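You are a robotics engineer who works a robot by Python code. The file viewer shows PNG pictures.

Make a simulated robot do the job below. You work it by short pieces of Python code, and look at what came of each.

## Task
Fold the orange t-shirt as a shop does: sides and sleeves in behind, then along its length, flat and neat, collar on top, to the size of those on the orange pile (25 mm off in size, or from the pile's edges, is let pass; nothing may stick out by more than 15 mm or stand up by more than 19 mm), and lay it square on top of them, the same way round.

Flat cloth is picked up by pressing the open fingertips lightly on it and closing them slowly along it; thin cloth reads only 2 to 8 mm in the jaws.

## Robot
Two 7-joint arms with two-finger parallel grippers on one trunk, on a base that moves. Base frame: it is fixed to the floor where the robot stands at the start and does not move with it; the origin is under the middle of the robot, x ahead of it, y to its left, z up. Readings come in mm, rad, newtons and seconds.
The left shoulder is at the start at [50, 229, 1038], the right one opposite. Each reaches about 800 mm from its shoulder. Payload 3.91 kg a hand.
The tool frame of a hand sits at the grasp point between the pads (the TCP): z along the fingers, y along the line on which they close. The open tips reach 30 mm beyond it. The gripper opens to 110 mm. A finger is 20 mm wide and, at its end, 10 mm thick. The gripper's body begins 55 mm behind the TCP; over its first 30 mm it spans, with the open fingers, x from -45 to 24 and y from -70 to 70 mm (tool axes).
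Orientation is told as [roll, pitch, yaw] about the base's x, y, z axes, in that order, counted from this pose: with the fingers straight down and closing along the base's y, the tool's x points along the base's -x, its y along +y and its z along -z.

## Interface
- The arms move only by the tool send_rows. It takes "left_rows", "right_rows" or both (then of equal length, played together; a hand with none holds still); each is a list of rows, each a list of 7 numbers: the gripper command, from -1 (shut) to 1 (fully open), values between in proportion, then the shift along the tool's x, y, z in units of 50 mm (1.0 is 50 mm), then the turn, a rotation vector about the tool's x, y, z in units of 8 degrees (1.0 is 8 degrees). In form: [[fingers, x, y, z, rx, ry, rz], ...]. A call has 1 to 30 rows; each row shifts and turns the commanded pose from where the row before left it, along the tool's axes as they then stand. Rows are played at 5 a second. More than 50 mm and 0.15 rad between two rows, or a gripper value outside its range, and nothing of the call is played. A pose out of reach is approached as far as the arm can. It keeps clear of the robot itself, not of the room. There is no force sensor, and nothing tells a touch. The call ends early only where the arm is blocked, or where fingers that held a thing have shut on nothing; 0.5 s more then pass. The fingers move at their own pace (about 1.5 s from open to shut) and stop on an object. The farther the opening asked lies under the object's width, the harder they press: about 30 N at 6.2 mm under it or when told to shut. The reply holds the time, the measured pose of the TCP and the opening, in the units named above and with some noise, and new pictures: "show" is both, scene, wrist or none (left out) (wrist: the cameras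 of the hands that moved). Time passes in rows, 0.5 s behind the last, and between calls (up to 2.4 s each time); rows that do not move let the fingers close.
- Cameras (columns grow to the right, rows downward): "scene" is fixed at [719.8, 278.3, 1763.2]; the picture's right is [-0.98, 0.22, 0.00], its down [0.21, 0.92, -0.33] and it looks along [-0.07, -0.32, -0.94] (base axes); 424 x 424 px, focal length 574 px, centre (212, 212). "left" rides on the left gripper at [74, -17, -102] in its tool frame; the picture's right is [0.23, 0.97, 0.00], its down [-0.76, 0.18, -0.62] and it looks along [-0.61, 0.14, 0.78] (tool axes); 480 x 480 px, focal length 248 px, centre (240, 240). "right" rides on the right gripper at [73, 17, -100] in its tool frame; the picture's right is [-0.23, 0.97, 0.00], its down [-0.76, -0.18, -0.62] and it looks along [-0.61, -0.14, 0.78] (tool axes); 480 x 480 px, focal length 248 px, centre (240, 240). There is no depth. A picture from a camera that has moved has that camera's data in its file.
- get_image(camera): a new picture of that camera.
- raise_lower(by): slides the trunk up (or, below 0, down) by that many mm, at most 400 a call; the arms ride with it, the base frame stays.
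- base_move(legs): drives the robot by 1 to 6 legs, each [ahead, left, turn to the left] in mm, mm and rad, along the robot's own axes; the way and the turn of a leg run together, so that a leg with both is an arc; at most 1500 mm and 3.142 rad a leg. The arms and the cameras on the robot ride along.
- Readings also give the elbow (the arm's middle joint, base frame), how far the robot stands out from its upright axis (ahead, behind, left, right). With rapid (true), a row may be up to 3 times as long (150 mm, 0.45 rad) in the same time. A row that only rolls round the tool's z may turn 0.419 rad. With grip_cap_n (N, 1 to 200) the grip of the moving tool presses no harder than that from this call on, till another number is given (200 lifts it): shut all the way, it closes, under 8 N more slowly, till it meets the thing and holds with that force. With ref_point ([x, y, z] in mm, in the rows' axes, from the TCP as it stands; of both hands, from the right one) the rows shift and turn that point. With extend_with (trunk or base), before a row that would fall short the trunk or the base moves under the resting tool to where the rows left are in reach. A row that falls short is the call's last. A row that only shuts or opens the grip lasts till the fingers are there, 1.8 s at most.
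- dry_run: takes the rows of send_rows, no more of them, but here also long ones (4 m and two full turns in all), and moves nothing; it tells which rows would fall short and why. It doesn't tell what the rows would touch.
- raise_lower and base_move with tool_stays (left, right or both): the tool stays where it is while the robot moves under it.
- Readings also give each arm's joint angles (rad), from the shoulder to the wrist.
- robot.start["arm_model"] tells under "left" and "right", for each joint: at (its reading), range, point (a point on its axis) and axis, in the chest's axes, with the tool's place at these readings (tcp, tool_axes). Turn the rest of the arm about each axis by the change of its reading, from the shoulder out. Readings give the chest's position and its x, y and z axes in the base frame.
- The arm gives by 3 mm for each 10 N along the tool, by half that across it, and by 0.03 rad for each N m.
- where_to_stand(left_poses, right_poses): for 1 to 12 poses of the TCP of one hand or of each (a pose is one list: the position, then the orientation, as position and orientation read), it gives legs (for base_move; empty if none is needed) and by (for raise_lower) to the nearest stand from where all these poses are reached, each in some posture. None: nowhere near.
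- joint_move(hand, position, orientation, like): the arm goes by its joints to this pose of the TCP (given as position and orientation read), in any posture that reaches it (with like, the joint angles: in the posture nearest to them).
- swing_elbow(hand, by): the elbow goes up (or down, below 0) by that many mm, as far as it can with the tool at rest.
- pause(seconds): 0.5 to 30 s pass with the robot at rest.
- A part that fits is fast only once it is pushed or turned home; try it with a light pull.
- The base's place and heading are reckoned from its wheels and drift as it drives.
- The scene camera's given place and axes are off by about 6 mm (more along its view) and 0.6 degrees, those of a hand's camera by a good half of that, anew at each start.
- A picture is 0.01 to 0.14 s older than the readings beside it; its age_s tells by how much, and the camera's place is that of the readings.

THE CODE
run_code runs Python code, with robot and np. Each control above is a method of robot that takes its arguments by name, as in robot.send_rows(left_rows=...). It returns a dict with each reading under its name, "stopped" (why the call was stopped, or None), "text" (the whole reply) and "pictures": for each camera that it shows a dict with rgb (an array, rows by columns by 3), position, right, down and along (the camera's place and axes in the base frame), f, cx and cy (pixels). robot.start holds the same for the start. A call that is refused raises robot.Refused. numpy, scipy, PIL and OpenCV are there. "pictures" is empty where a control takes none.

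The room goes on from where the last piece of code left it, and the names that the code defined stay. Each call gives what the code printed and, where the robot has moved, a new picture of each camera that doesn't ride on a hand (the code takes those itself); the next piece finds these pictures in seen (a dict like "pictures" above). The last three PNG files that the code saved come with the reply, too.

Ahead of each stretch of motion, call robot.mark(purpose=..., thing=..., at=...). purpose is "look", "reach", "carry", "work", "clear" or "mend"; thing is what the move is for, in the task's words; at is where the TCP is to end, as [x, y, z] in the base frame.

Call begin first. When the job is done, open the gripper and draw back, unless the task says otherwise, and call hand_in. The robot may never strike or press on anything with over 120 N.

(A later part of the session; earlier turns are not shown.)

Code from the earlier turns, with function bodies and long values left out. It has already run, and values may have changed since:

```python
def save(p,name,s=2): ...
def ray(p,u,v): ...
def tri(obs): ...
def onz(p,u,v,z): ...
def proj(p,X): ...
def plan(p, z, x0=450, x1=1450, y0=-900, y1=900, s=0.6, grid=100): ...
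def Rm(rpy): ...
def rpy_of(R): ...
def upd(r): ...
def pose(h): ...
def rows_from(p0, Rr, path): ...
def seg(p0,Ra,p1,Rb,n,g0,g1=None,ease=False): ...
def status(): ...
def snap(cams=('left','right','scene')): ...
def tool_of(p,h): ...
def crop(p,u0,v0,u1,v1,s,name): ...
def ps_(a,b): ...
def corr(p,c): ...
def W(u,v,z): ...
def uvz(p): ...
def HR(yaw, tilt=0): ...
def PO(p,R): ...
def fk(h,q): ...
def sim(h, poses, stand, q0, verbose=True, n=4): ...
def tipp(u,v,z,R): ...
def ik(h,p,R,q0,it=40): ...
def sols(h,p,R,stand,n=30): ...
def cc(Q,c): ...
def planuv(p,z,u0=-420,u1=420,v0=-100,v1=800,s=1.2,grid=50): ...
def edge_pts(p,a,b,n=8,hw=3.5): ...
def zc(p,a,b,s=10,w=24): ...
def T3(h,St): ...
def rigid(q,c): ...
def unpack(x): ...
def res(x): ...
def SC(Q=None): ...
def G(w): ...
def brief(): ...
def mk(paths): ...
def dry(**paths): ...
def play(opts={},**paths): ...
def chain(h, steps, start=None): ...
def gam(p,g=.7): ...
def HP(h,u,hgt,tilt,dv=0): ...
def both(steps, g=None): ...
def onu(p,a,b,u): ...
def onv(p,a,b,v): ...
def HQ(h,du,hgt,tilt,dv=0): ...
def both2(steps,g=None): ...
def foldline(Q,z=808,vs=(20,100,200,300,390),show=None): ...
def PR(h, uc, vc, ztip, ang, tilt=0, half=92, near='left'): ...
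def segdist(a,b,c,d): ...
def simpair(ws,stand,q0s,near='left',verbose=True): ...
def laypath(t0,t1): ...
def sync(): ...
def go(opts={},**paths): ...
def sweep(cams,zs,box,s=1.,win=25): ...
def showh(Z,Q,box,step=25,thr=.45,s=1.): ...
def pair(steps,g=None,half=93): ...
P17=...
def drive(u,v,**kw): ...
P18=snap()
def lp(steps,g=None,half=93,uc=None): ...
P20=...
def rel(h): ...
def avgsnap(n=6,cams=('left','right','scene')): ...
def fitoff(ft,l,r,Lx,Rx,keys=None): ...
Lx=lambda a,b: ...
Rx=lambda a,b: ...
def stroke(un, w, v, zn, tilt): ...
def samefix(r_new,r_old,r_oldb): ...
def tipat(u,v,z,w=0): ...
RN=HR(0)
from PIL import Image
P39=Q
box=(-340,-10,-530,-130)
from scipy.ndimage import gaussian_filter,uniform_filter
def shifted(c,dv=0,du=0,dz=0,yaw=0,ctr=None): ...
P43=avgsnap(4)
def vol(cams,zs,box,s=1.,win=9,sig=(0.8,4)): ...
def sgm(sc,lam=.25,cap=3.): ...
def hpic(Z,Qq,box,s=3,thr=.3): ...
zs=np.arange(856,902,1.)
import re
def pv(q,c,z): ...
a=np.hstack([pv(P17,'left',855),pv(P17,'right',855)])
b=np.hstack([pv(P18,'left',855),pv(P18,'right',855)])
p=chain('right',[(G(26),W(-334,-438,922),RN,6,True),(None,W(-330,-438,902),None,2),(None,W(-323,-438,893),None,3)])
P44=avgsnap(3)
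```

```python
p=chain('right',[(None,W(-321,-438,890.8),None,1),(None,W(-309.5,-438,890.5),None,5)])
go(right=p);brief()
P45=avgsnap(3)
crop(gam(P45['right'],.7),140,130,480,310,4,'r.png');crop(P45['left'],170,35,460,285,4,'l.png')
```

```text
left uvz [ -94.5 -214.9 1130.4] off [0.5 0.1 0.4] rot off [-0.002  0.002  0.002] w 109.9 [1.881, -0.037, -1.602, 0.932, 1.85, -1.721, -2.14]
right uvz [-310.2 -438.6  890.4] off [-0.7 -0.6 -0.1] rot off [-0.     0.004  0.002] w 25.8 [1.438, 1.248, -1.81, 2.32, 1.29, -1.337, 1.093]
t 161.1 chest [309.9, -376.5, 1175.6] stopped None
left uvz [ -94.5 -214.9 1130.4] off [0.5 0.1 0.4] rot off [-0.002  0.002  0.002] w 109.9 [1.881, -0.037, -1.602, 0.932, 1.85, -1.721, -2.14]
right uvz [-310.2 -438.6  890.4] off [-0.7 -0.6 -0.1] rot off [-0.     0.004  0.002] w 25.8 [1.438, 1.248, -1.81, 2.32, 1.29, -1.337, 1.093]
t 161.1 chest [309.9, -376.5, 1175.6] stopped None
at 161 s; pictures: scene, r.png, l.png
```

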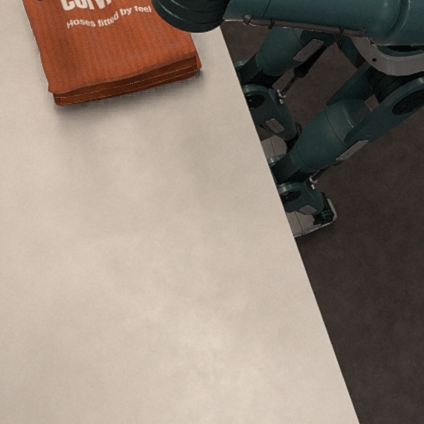

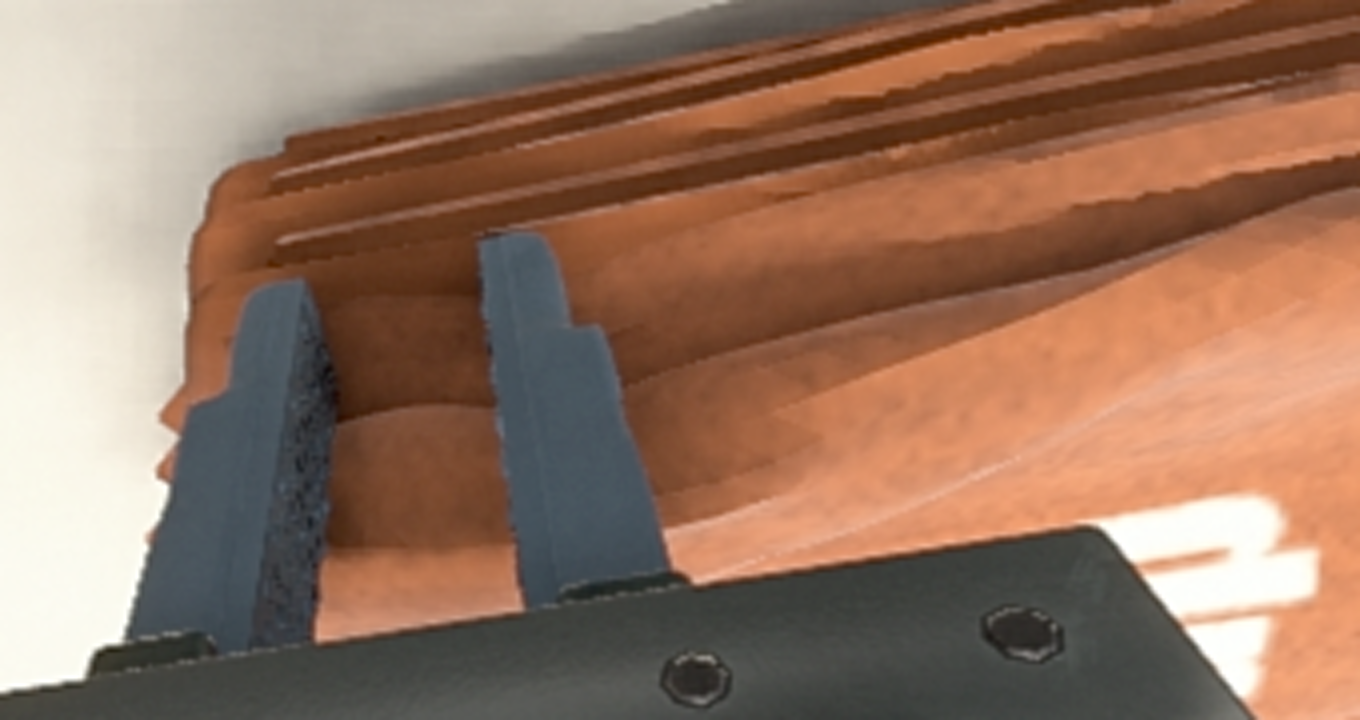

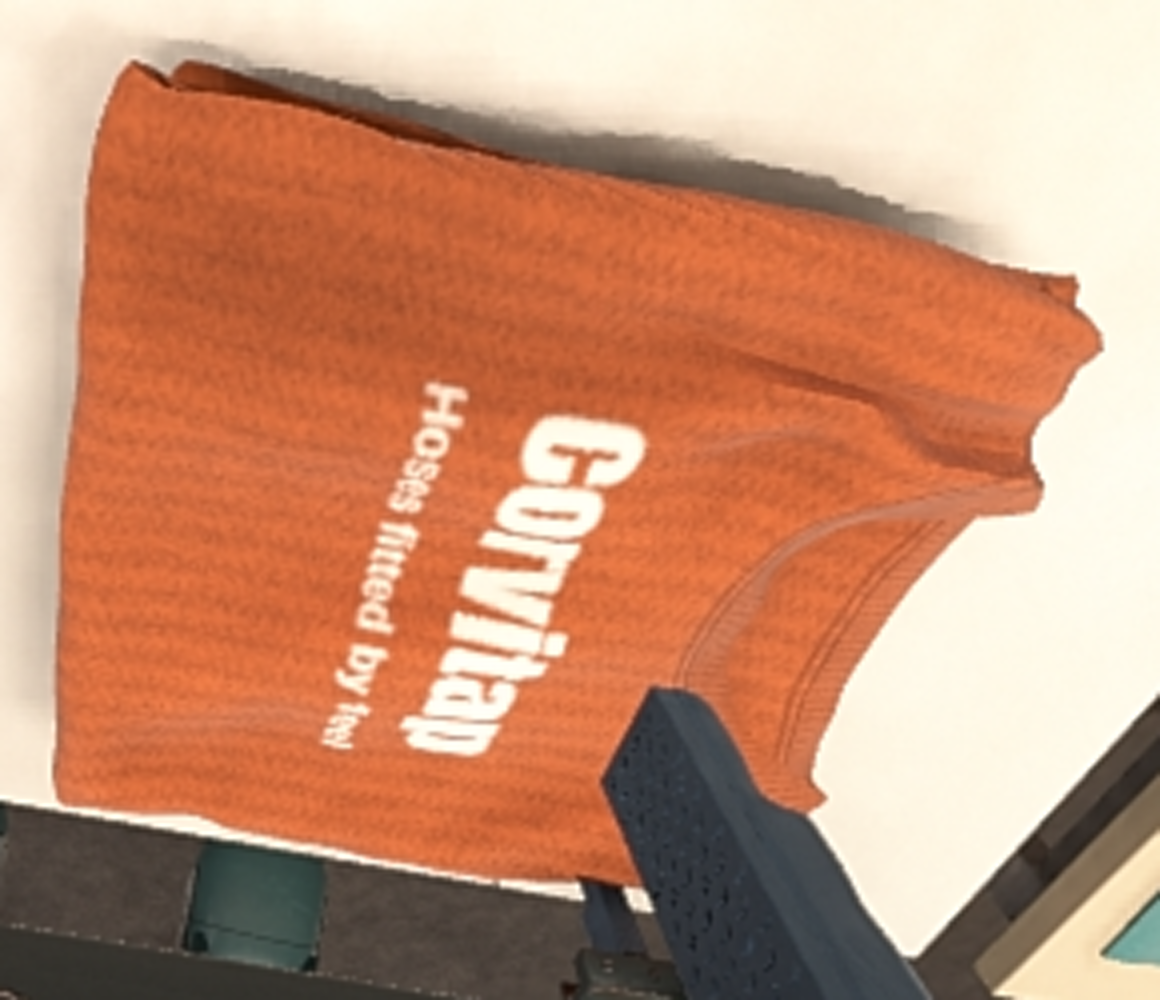

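```python
p=chain('right',[(None,W(-310.5,-438,903),None,2),(None,W(-318,-436,935),None,2),(G(90),W(-298,-405,985),None,4,True)])
go(right=p);brief()
P46=avgsnap(4)
save(gam(P46['right'],.8),'r.png',2);crop(P46['left'],170,35,460,285,4,'l.png')
ims=[planuv(gam(cc(q,'right'),.8),866,-360,-200,-530,-180,3,10) for q in (P43,P46)]
Image.fromarray(np.vstack(ims)).save('p.png')
```

```text
left uvz [ -94.3 -215.1 1130.3] off [ 0.7 -0.1  0.3] rot off [-0.002  0.003  0.002] w 109.9 [1.881, -0.037, -1.602, 0.934, 1.85, -1.721, -2.14]
right uvz [-298.6 -405.3  983.9] off [-0.6 -0.3 -1.1] rot off [ 0.    -0.002 -0.   ] w 90.4 [1.644, 1.15, -1.66, 2.353, 1.574, -1.534, 1.187]
t 163.3 chest [310.2, -376.7, 1176.3] stopped None
left uvz [ -94.3 -215.1 1130.3] off [ 0.7 -0.1  0.3] rot off [-0.002  0.003  0.002] w 109.9 [1.881, -0.037, -1.602, 0.934, 1.85, -1.721, -2.14]
right uvz [-298.6 -405.3  983.9] off [-0.6 -0.3 -1.1] rot off [ 0.    -0.002 -0.   ] w 90.4 [1.644, 1.15, -1.66, 2.353, 1.574, -1.534, 1.187]
t 163.3 chest [310.2, -376.7, 1176.3] stopped None
at 163 s; pictures: scene, r.png, l.png, p.png
```

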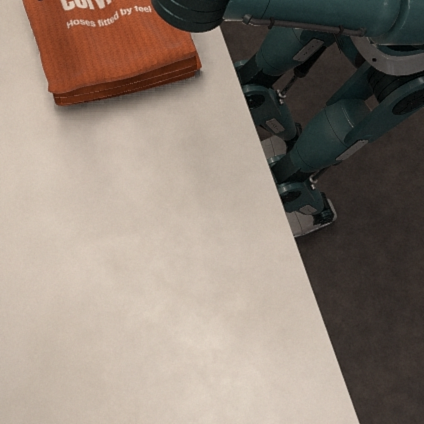

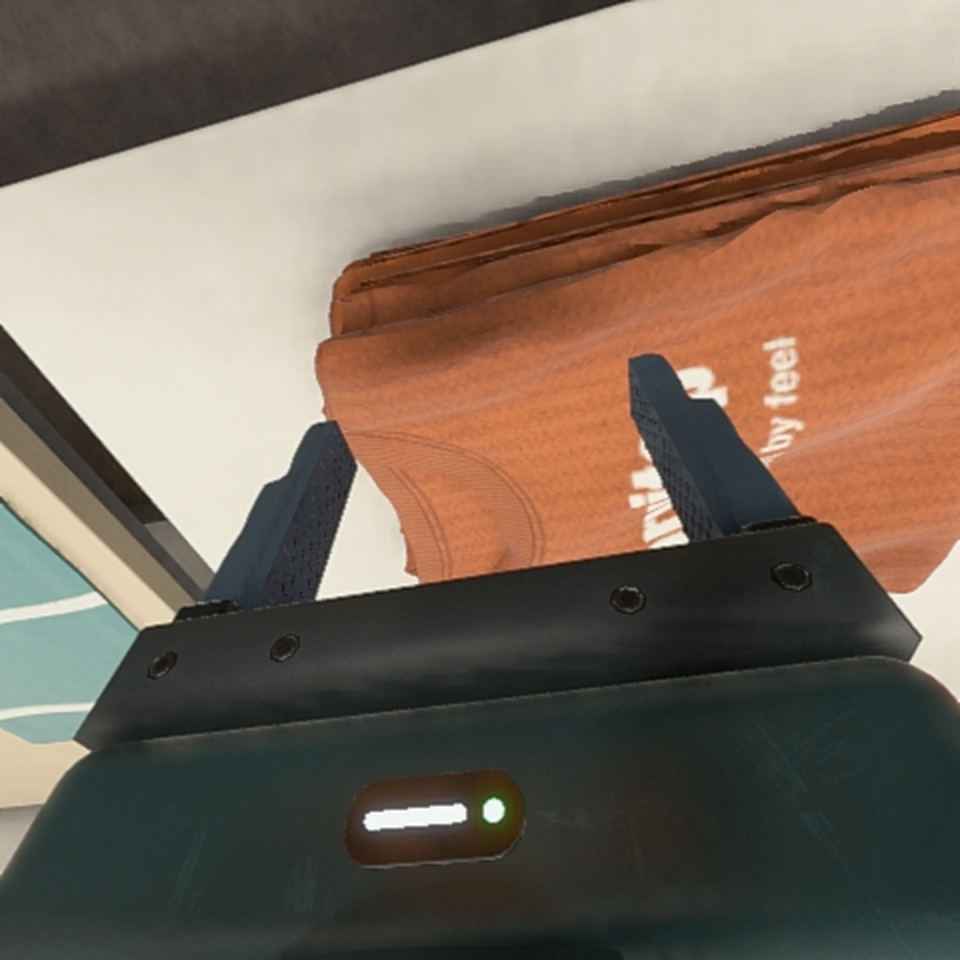

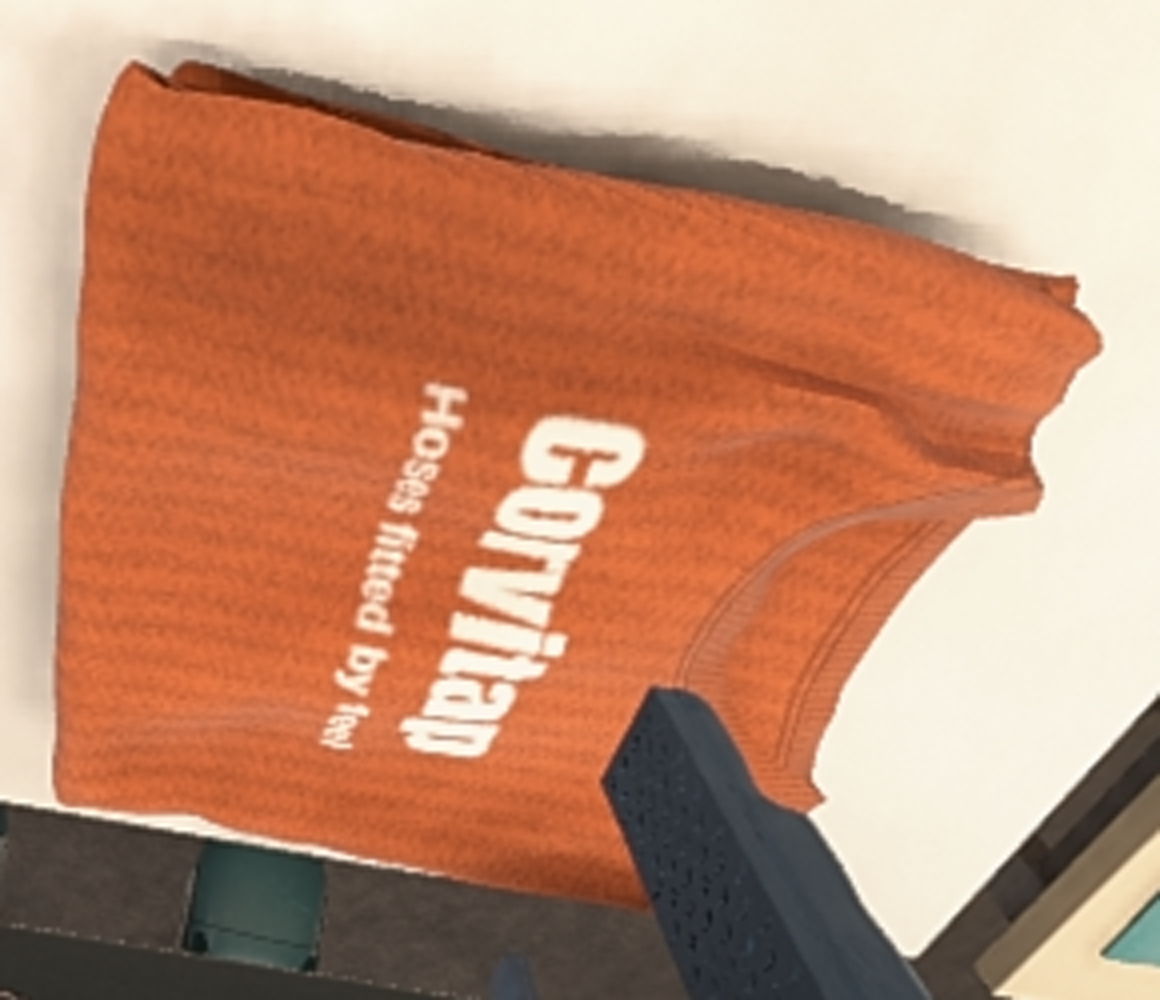

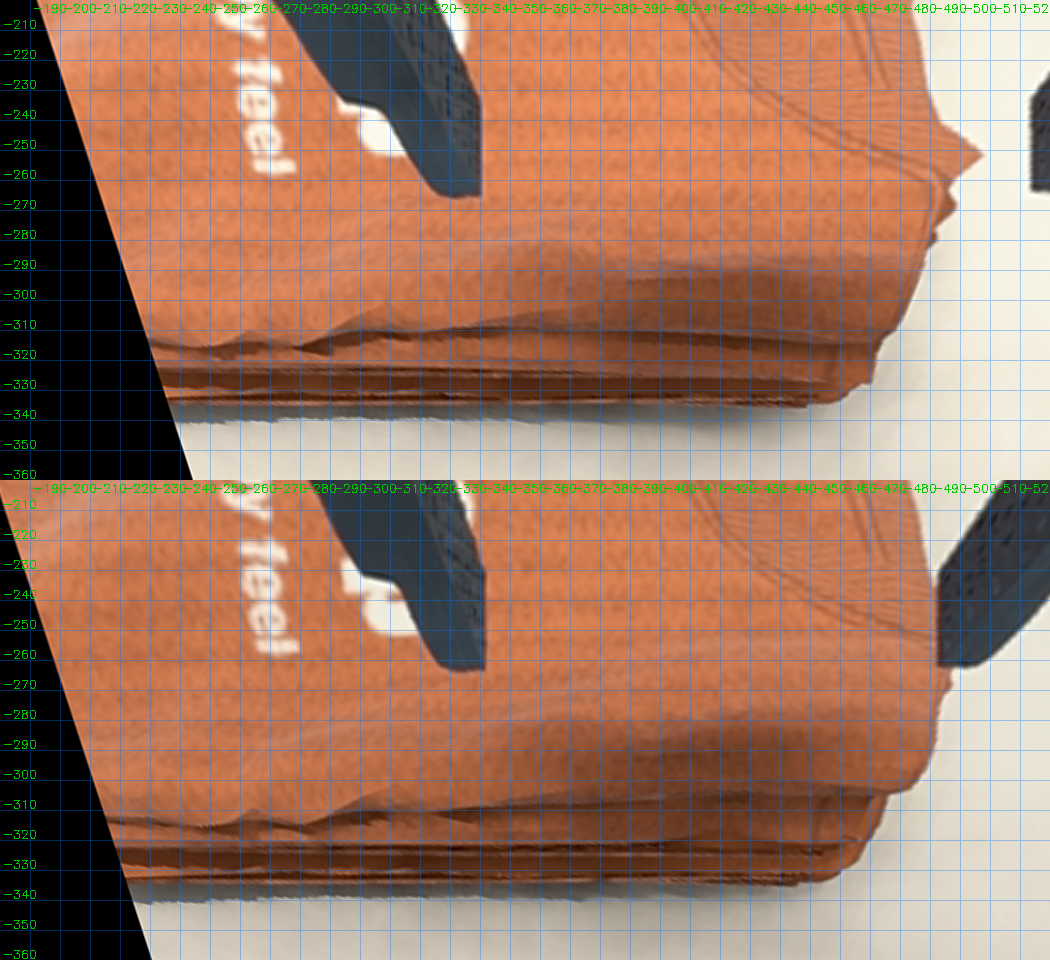

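```python
robot.mark(purpose='mend',thing='orange t-shirt',at=list(W(-304,-415,899)))
p=chain('right',[(G(62),W(-291,-415,935),None,4,True)])
go(right=p);brief()
P47=avgsnap(4)
crop(gam(P47['right'],.7),100,100,480,310,4,'r.png')
zs2=np.arange(858,906,1.)
bn2=(-335,-230,-500,-280)
sc,ms=vol([cc(P46,'right'),cc(P47,'right')],zs2,bn2,win=11)
k,Qq=sgm(sc,.35,8);Za=zs2[k];a=hpic(Za,Qq,bn2,s=4)
showh(Za,gaussian_filter(Qq,2),bn2,step=8,thr=.3);Image.fromarray(a).save('h1.png')
```

```text
left uvz [ -94.2 -215.  1130.3] off [ 0.8 -0.   0.3] rot off [-0.002  0.003  0.002] w 109.9 [1.881, -0.037, -1.602, 0.934, 1.85, -1.719, -2.14]
right uvz [-291.9 -415.6  933.5] off [-0.9 -0.6 -1.5] rot off [-0.     0.001 -0.   ] w 62.6 [1.553, 1.159, -1.761, 2.306, 1.428, -1.426, 1.143]
t 164.7 chest [310.2, -376.6, 1176.4] stopped None
left uvz [ -94.2 -215.  1130.3] off [ 0.8 -0.   0.3] rot off [-0.002  0.003  0.002] w 109.9 [1.881, -0.037, -1.602, 0.934, 1.85, -1.719, -2.14]
right uvz [-291.9 -415.6  933.5] off [-0.9 -0.6 -1.5] rot off [-0.     0.001 -0.   ] w 62.6 [1.553, 1.159, -1.761, 2.306, 1.428, -1.426, 1.143]
t 164.7 chest [310.2, -376.6, 1176.4] stopped None
   v -290 -298 -306 -314 -322 -330 -338 -346 -354 -362 -370 -378 -386 -394 -402 -410 -418 -426 -434 -442 -450 -458 -466 -474 -482 -490 -498
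-240  875    .    .    .    .    .    .    .    .    .    .    .  874  875  874  873  873  873  873  873  872  872    .    .    .    .    .
-248  877  877    .    .    .    .    .    .    .    .    .    .  874  875  874  873  873  873  873  873  873    .    .    .    .    .    .
-256  872  871  871  870    .    .    .    .    .    .    .    .  874  874  874  874  874  874  874  874  874    .    .    .    .    .    .
-264  876  877  875  876    .    .    .    .    .    .    .    .    .  880  880  880  880  880  879  881  879    .    .    .    .    .    .
-272  875  876  875  875  875    .    .  874    .    .    .    .    .  877  877  877  877    .    .    .    .    .    .    .    .    .  877
-280  877  877  877  877  877  877  877  877  877    .    .    .    .    .  858  858  861  858  863  859    .    .    .    .  872  858  874
-288  882  882  882  883  882  883  882  882  883  883    .    .  873  873  874  873  873  873  875  875  881    .    .    .  875  890  875
-296  885  886  887  888  888  887  887  887  888  889    .    .  885  883  882  882  884  884  883  883  882  872  872  883  872  889  883
-304  886  887  887  888  889  889  889  889  889  889  889  889  889  890  890  889  889  888  890  890  890  890  893    .  905  890  894
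-312  886  886  887  888  888  888  887  888  888  888  888  888  887  888  888  887  887  888  887  888  888  870  866    .  905  891  893
-320  859  875  859  862  862  862  875  886  876  889  863  863  865  862  862  862  862  865  865  865  875  861    .    .    .    .    .
-328  861  860  861  861  861  861  861  870  870  870  862  869  869  869  865  865  864  867  865  865  868    .    .    .    .    .    .
at 165 s; pictures: scene, r.png, h1.png
```

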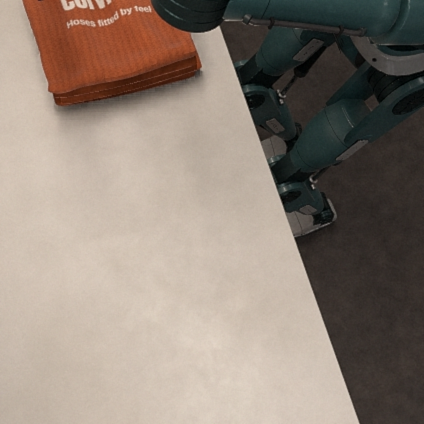

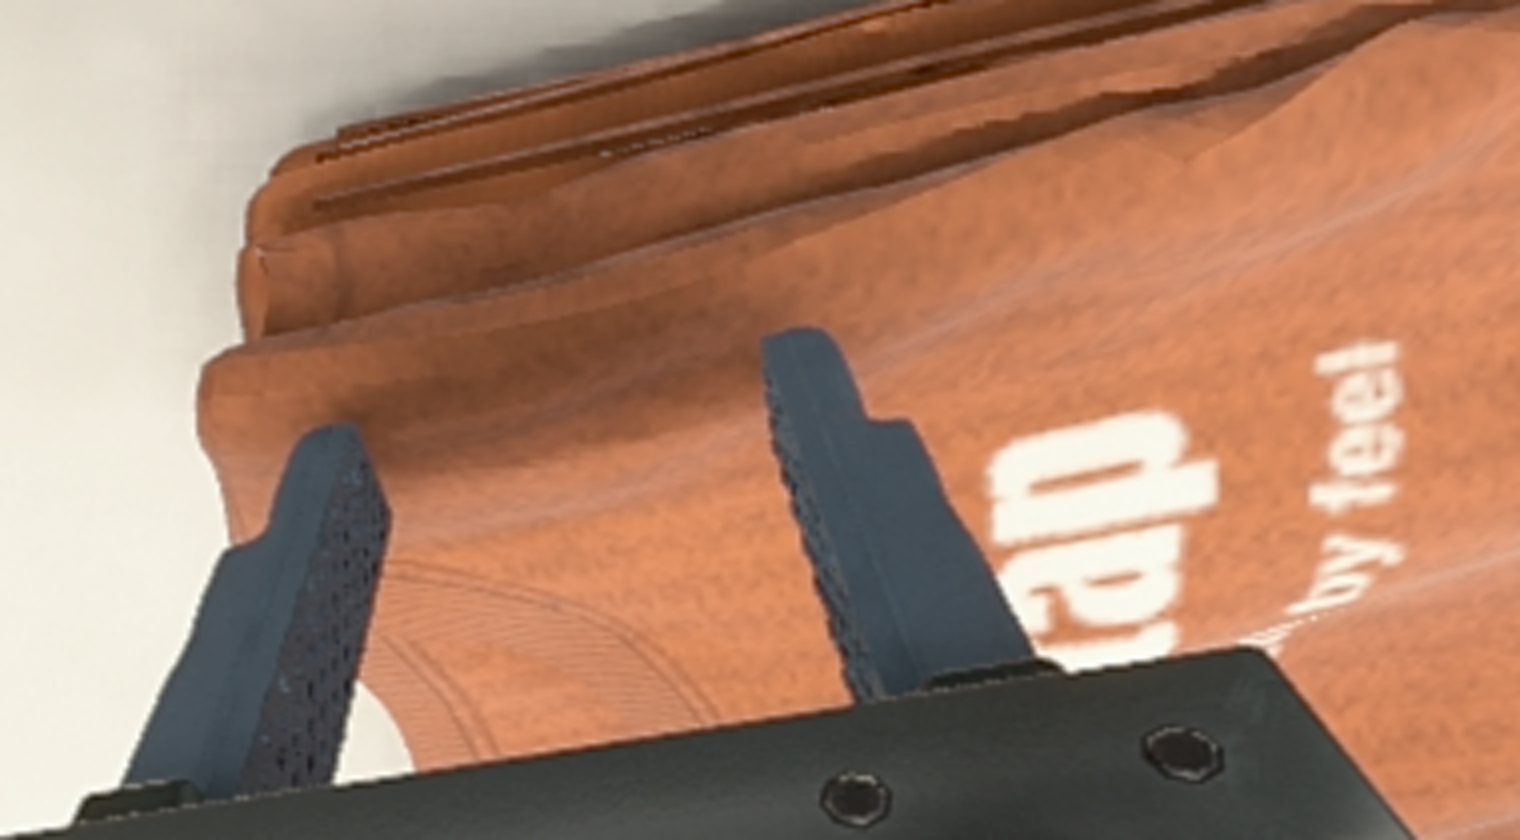

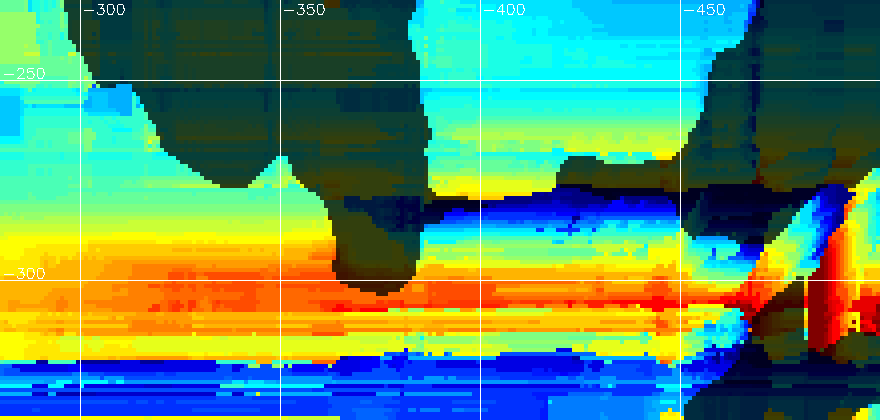

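```python
p=chain('right',[(None,W(-291,-415,918),None,2),(None,W(-295,-415,900),None,3),(None,W(-303,-415,900),None,4)])
go(right=p);brief()
P48=avgsnap(3)
crop(gam(P48['right'],.7),100,100,480,310,4,'r.png');crop(P48['left'],170,35,460,285,4,'l.png')
```

```text
left uvz [ -94.3 -215.  1130.3] off [ 0.7 -0.   0.3] rot off [-0.002  0.003  0.002] w 109.9 [1.881, -0.037, -1.602, 0.934, 1.85, -1.719, -2.14]
right uvz [-303.7 -415.7  899.6] off [-0.7 -0.7 -0.4] rot off [ 0.  0. -0.] w 62.3 [1.466, 1.164, -1.805, 2.318, 1.312, -1.36, 1.175]
t 166.8 chest [310.1, -376.6, 1176.4] stopped None
left uvz [ -94.3 -215.  1130.3] off [ 0.7 -0.   0.3] rot off [-0.002  0.003  0.002] w 109.9 [1.881, -0.037, -1.602, 0.934, 1.85, -1.719, -2.14]
right uvz [-303.7 -415.7  899.6] off [-0.7 -0.7 -0.4] rot off [ 0.  0. -0.] w 62.3 [1.466, 1.164, -1.805, 2.318, 1.312, -1.36, 1.175]
t 166.8 chest [310.1, -376.6, 1176.4] stopped None
at 167 s; pictures: scene, r.png, l.png
```

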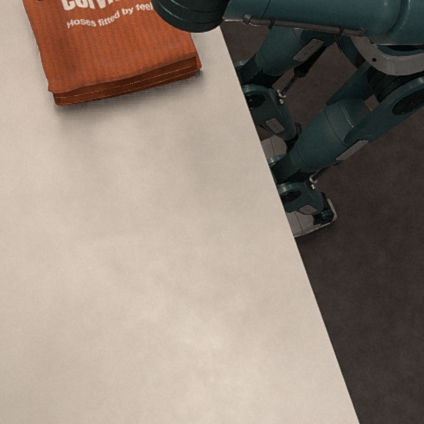

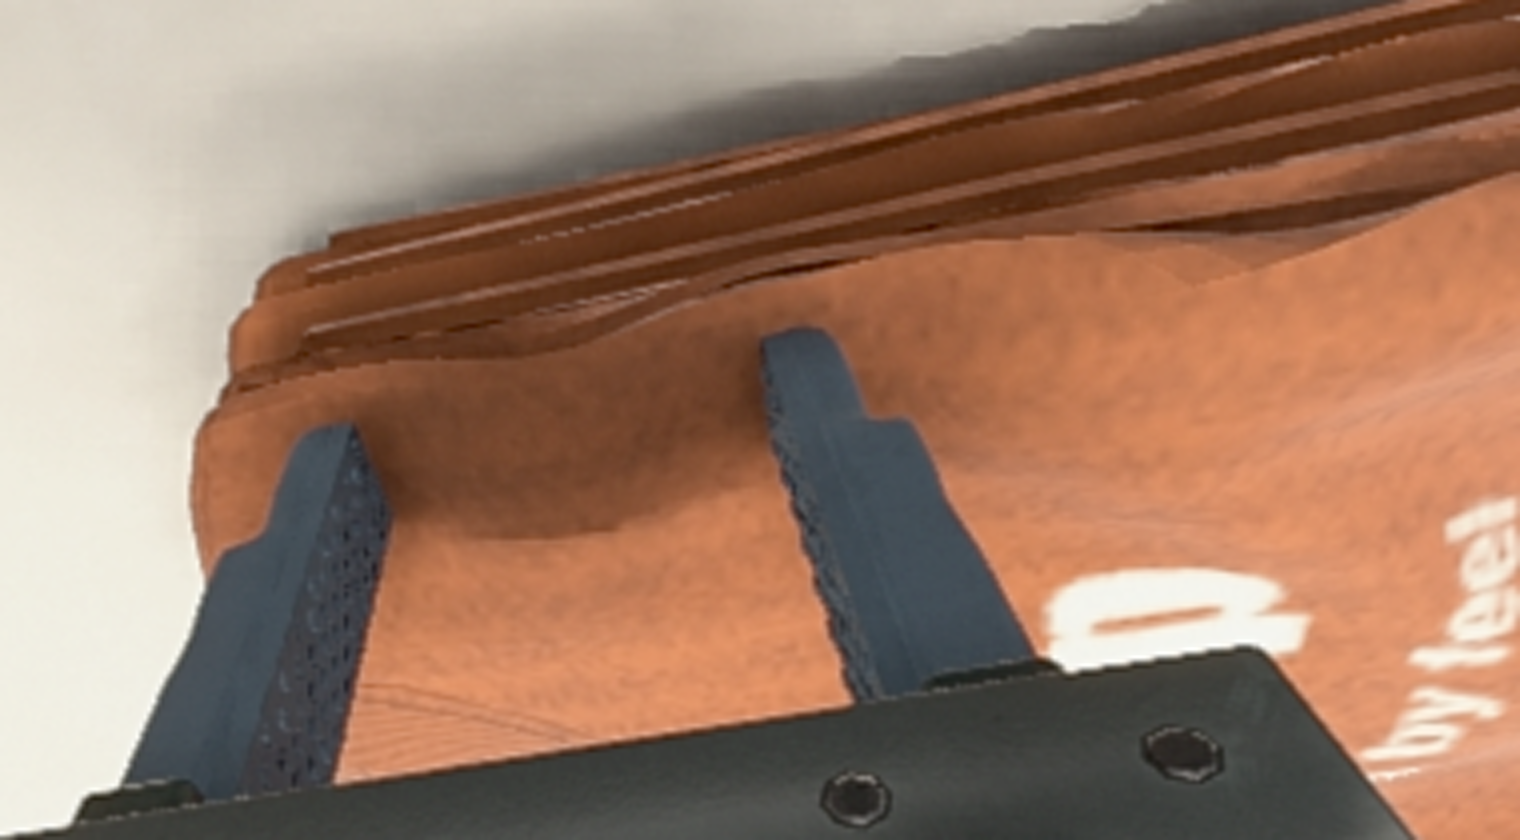

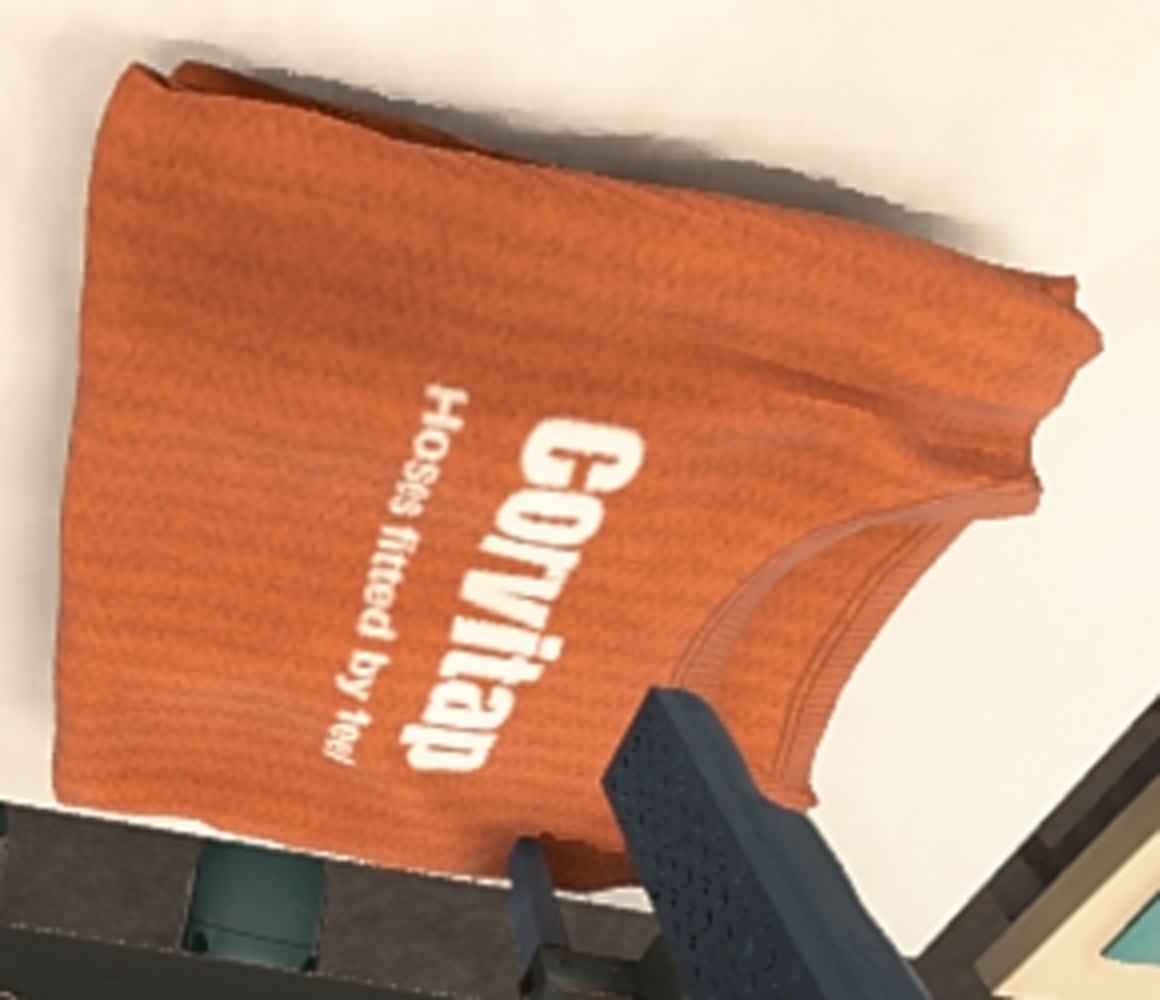

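```python
robot.mark(purpose='clear',thing='orange t-shirt',at=list(W(-292,-385,1020)))
p=chain('right',[(None,W(-303,-415,912),None,1),(None,W(-302,-414,940),None,1),(G(110),W(-292,-385,1020),None,5,True)])
go(right=p);brief()
P49=avgsnap(5)
save(gam(P49['right'],.8),'r.png',2);crop(P49['left'],170,35,460,285,4,'l.png')
ims=[planuv(gam(cc(q,'right'),.8),866,-360,-200,-530,-180,3,10) for q in (P46,P49)]
Image.fromarray(np.vstack(ims)).save('p.png')
```

```text
left uvz [ -94.2 -215.  1130.3] off [ 0.8 -0.   0.3] rot off [-0.002  0.003  0.002] w 109.9 [1.88, -0.037, -1.604, 0.935, 1.85, -1.717, -2.138]
right uvz [-292.6 -385.1 1019.6] off [-0.6 -0.1 -0.4] rot off [-0.002 -0.004 -0.   ] w 109.9 [1.714, 1.065, -1.602, 2.325, 1.682, -1.593, 1.246]
t 168.6 chest [310.2, -376.4, 1177.5] stopped None
left uvz [ -94.2 -215.  1130.3] off [ 0.8 -0.   0.3] rot off [-0.002  0.003  0.002] w 109.9 [1.88, -0.037, -1.604, 0.935, 1.85, -1.717, -2.138]
right uvz [-292.6 -385.1 1019.6] off [-0.6 -0.1 -0.4] rot off [-0.002 -0.004 -0.   ] w 109.9 [1.714, 1.065, -1.602, 2.325, 1.682, -1.593, 1.246]
t 168.6 chest [310.2, -376.4, 1177.5] stopped None
at 169 s; pictures: scene, r.png, l.png, p.png
```

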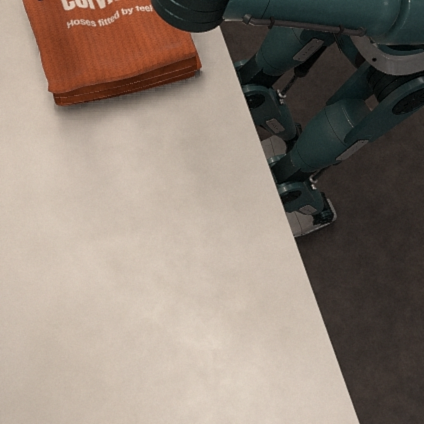

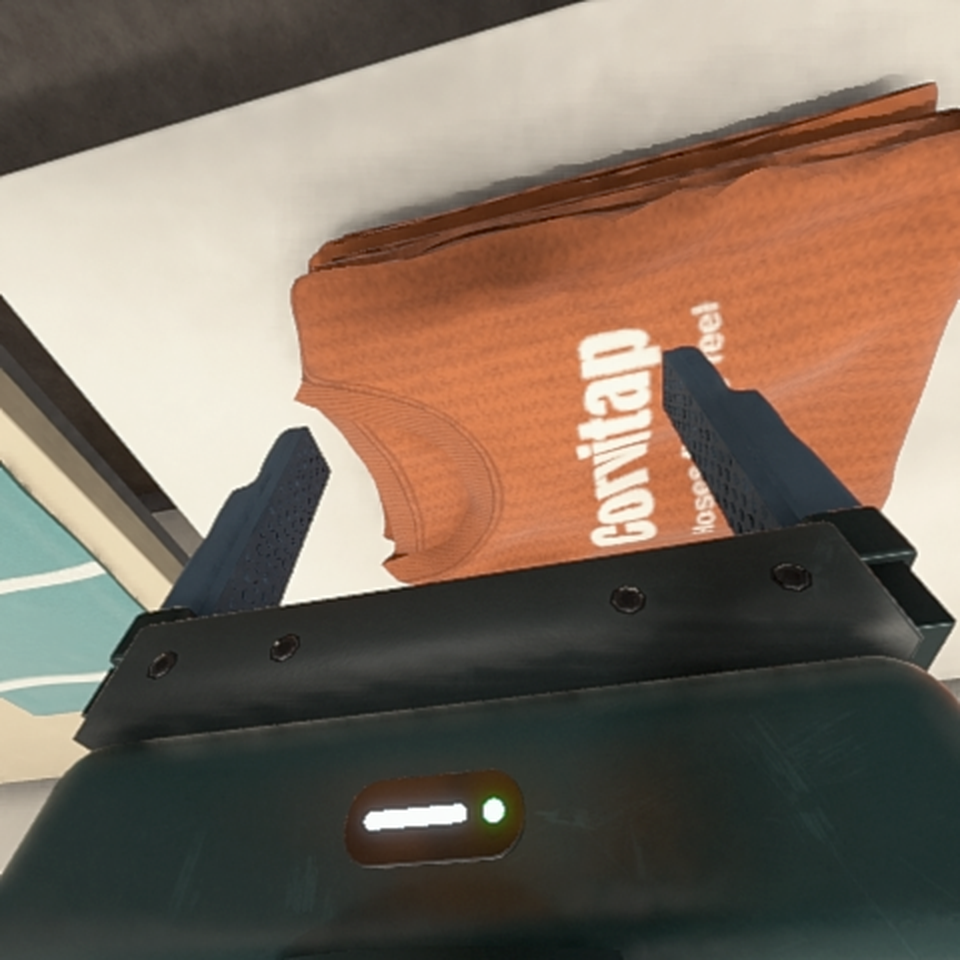

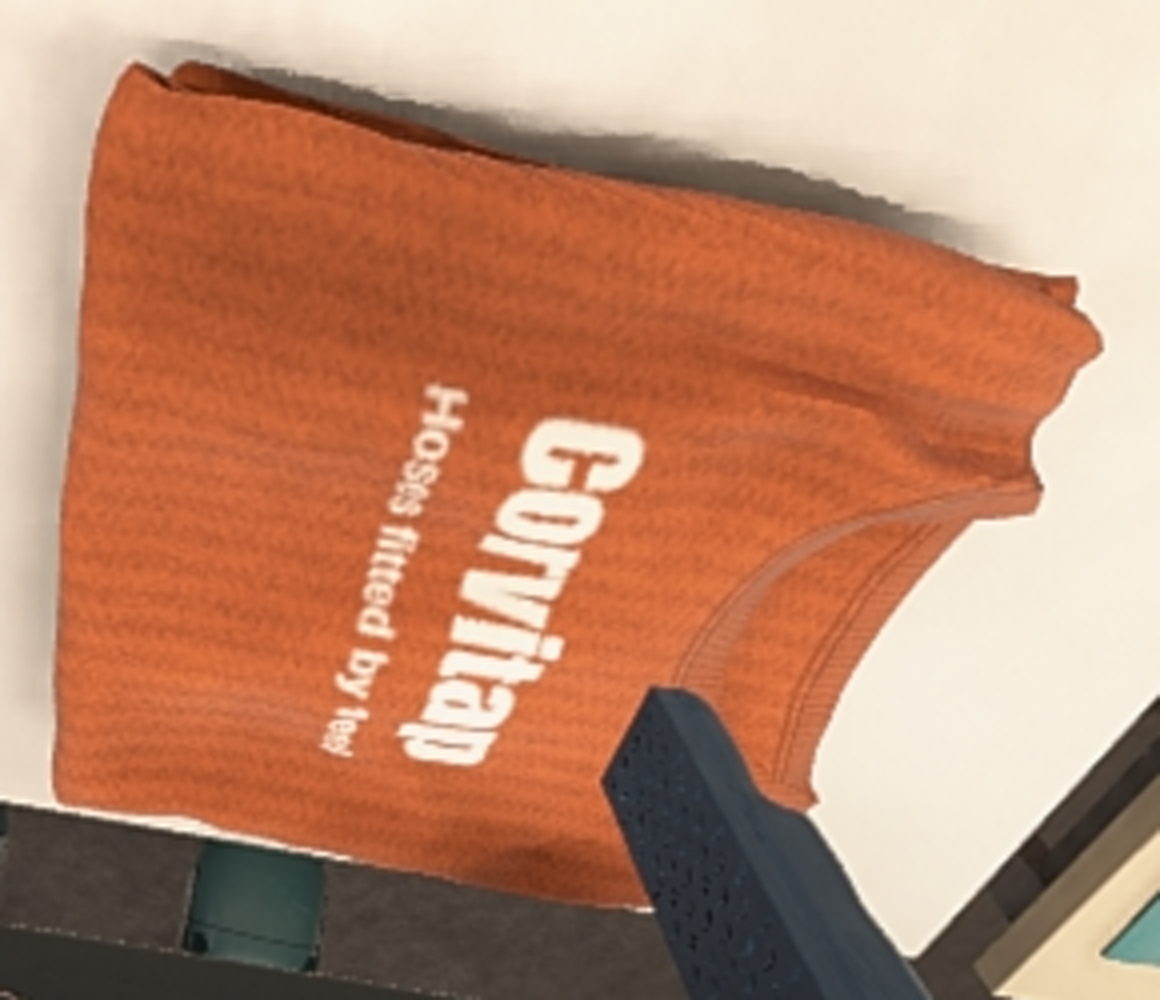

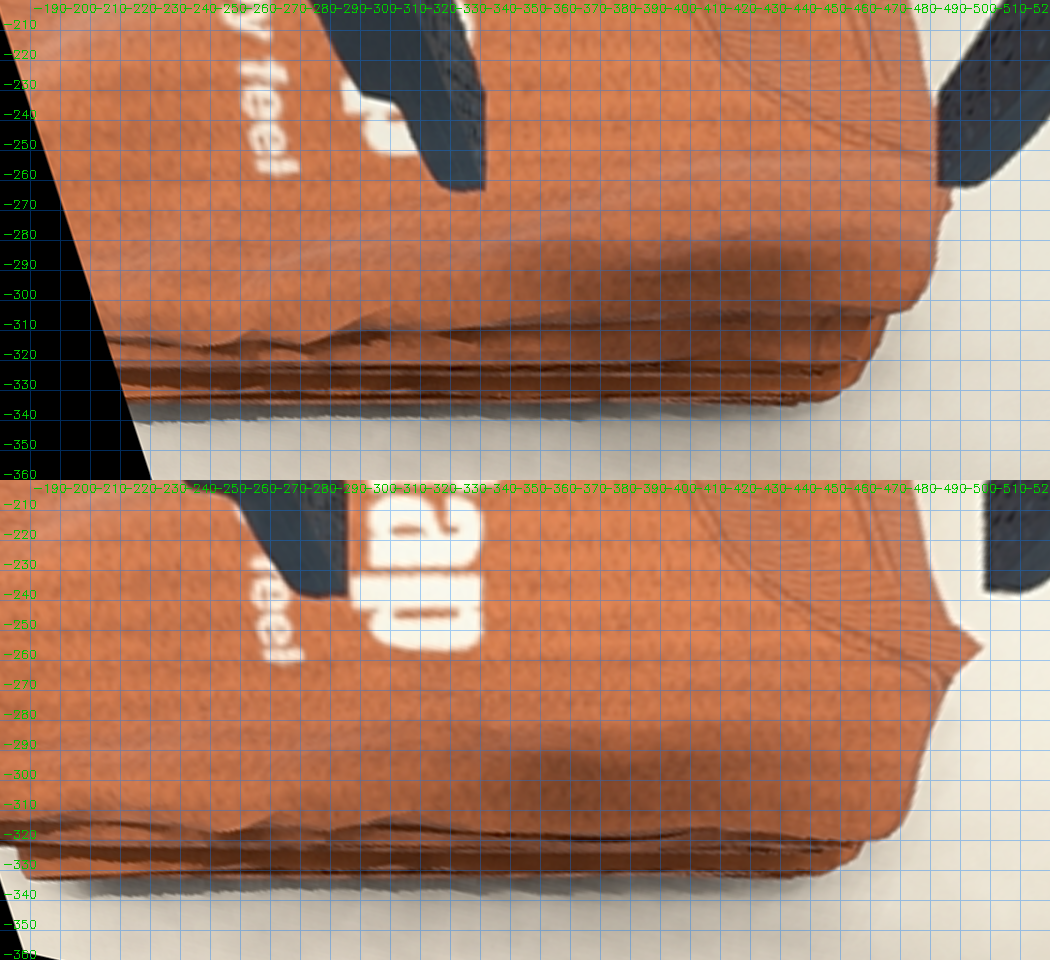

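```python
robot.mark(purpose='clear',thing='orange t-shirt',at=list(W(-290,-310,1085)))
p=chain('right',[(None,W(-290,-310,1085),None,5,True)])
go(right=p);brief()
P50=avgsnap(6)
L=cc(P50,'left');Rr=cc(P50,'right');Sc=SC(P50)
bx=(-290,-70,-370,-230);zz=np.arange(856,896,1.5);best=[]
for dv in np.arange(0,8,1.):
    Z,Qq=sweep([L,shifted(Rr,dv)],zz,bx,win=21);best.append((Qq.mean().round(3),dv))
best.sort(reverse=True);print(best[:3]);R2=shifted(Rr,best[0][1])
sc,ms=vol([L,R2],zs,box);k,Qq=sgm(sc,.35,8);Z50=zs[k];Image.fromarray(hpic(Z50,Qq,box)).save('h1.png')
sc,ms=vol([cc(P49,'right'),Rr],zs,box,win=11);k,Q2=sgm(sc,.35,8);Z50b=zs[k];Image.fromarray(hpic(Z50b,Q2,box)).save('h2.png')
showh(Z50b,gaussian_filter(Q2,2),box,step=14,thr=.3)
ims=[planuv(c,875,-360,10,-550,-110,2,25) for c in (L,R2)]
Image.fromarray(np.hstack(ims)).save('p.png')
```

```text
left uvz [ -94.3 -215.  1130.3] off [ 0.7 -0.   0.3] rot off [-0.002  0.003  0.002] w 109.9 [1.883, -0.038, -1.602, 0.93, 1.852, -1.723, -2.142]
right uvz [-290.9 -309.6 1084.3] off [-0.9  0.4 -0.7] rot off [-0.003 -0.002 -0.002] w 109.9 [1.871, 0.77, -1.524, 2.213, 1.895, -1.646, 1.447]
t 170.0 chest [310.2, -376.1, 1174.8] stopped None
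left uvz [ -94.3 -215.  1130.3] off [ 0.7 -0.   0.3] rot off [-0.002  0.003  0.002] w 109.9 [1.883, -0.038, -1.602, 0.93, 1.852, -1.723, -2.142]
right uvz [-290.9 -309.6 1084.3] off [-0.9  0.4 -0.7] rot off [-0.003 -0.002 -0.002] w 109.9 [1.871, 0.77, -1.524, 2.213, 1.895, -1.646, 1.447]
t 170.0 chest [310.2, -376.1, 1174.8] stopped None
[(np.float64(0.791), np.float64(2.0)), (np.float64(0.787), np.float64(3.0)), (np.float64(0.748), np.float64(1.0))]
   v -140 -154 -168 -182 -196 -210 -224 -238 -252 -266 -280 -294 -308 -322 -336 -350 -364 -378 -392 -406 -420 -434 -448 -462 -476 -490 -504 -518
 -20    .    .    .    .    .    .    .    .    .    .    .    .    .    .    .    .    .    .    .    .    .    .    .    .    .    .    .    .
 -34    .    .    .    .    .    .    .    .    .    .    .    .    .    .    .    .    .    .    .    .    .    .    .    .    .    .    .    .
 -48    .    .    .    .    .    .    .    .    .    .    .    .    .    .    .    .    .    .    .    .    .    .    .    .    .    .    .    .
 -62    .    .    .    .    .    .    .    .    .    .    .    .    .    .    .    .    .    .    .    .    .    .    .    .    .    .    .    .
 -76    .    .    .    .    .    .    .    .  862  862  862  862  862  862  862    .    .  859  859  859  859    .  859  859  859    .    .    .
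 -90    .    .    .    .    .    .    .    .    .    .    .  874  871    .  869  866  865  864  864    .    .    .    .    .    .  867    .    .
-104    .    .    .    .    .    .    .    .    .    .    .  878    .    .    .  878  877  877  877  877  877  877  879  879  878  876    .    .
-118    .    .    .    .    .    .    .    .    .    .    .  887    .    .    .  886  877  871  877  872  882  883  883  876    .    .    .    .
-132    .    .    .    .    .    .    .    .    .    .    .  885    .    .    .  882  880  878  878  879  882  880  869  872    .    .    .    .
-146    .    .    .    .    .    .    .    .    .    .  875  883  883    .    .  883  883  883  882  883  881  869  868  874    .    .    .    .
-160    .    .    .    .    .    .    .    .    .    .    .  876  876    .    .  883  884  886  886  886  878  868  867    .    .    .    .    .
-174    .    .    .    .    .    .    .    .    .    .    .  875  875    .    .  883  885  887  887  887    .  869  869    .    .    .    .    .
-188  864    .    .    .    .    .    .    .    .    .    .    .    .    .    .  886  886  886  886  887  881  871  870    .    .    .    .    .
-202    .    .  875    .    .    .  873    .    .    .    .    .  877  878    .  881  885  883  887  888    .  867  868    .    .    .    .    .
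-216    .    .  879  870  872  874  880  882    .    .    .    .    .  879    .  880  880  881  881  884  881  872  872    .  873  874    .    .
-230    .    .  879  882  881  883  886  886  886    .    .    .  878  872    .  880  880  880  881  881  884  884    .  887  880  878    .    .
-244    .    .    .  883  883  883  884  884  884  885    .    .    .  885  885  880  879  879  880  880  880  877  877  878  879  864    .  867
-258    .    .  863  881  880  879  878  878  878  879    .  879  878  869  879  880  879  879  880  880  880  876  873    .  878  872  873  864
-272    .    .    .  881  879  877  877  876  876  878  877  879  881  880  880  879  879  879  881  881  881  881  881  881  878    .  876  860
-286    .    .    .  868  878  877  877  877  877  878  881  881  882  883  882  882  882  882  882  884  884  885  884  884  883  884  871    .
-300    .    .    .  871  883  883  883  883  884  884  886  889  889  889  889  889  889  887  887  889  889  889  889  889  889  886  893    .
-314    .    .    .  863  876  880  881  881  881  881  886  886  883  886  890  890  888  881  878  888  890  887  878  890    .  872  865    .
-328    .    .    .    .    .  887  889  889  888  890  891  891  891  891  891  891  891  891    .  891  891    .    .    .    .  886    .    .
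at 170 s; pictures: scene, h1.png, h2.png, p.png
```

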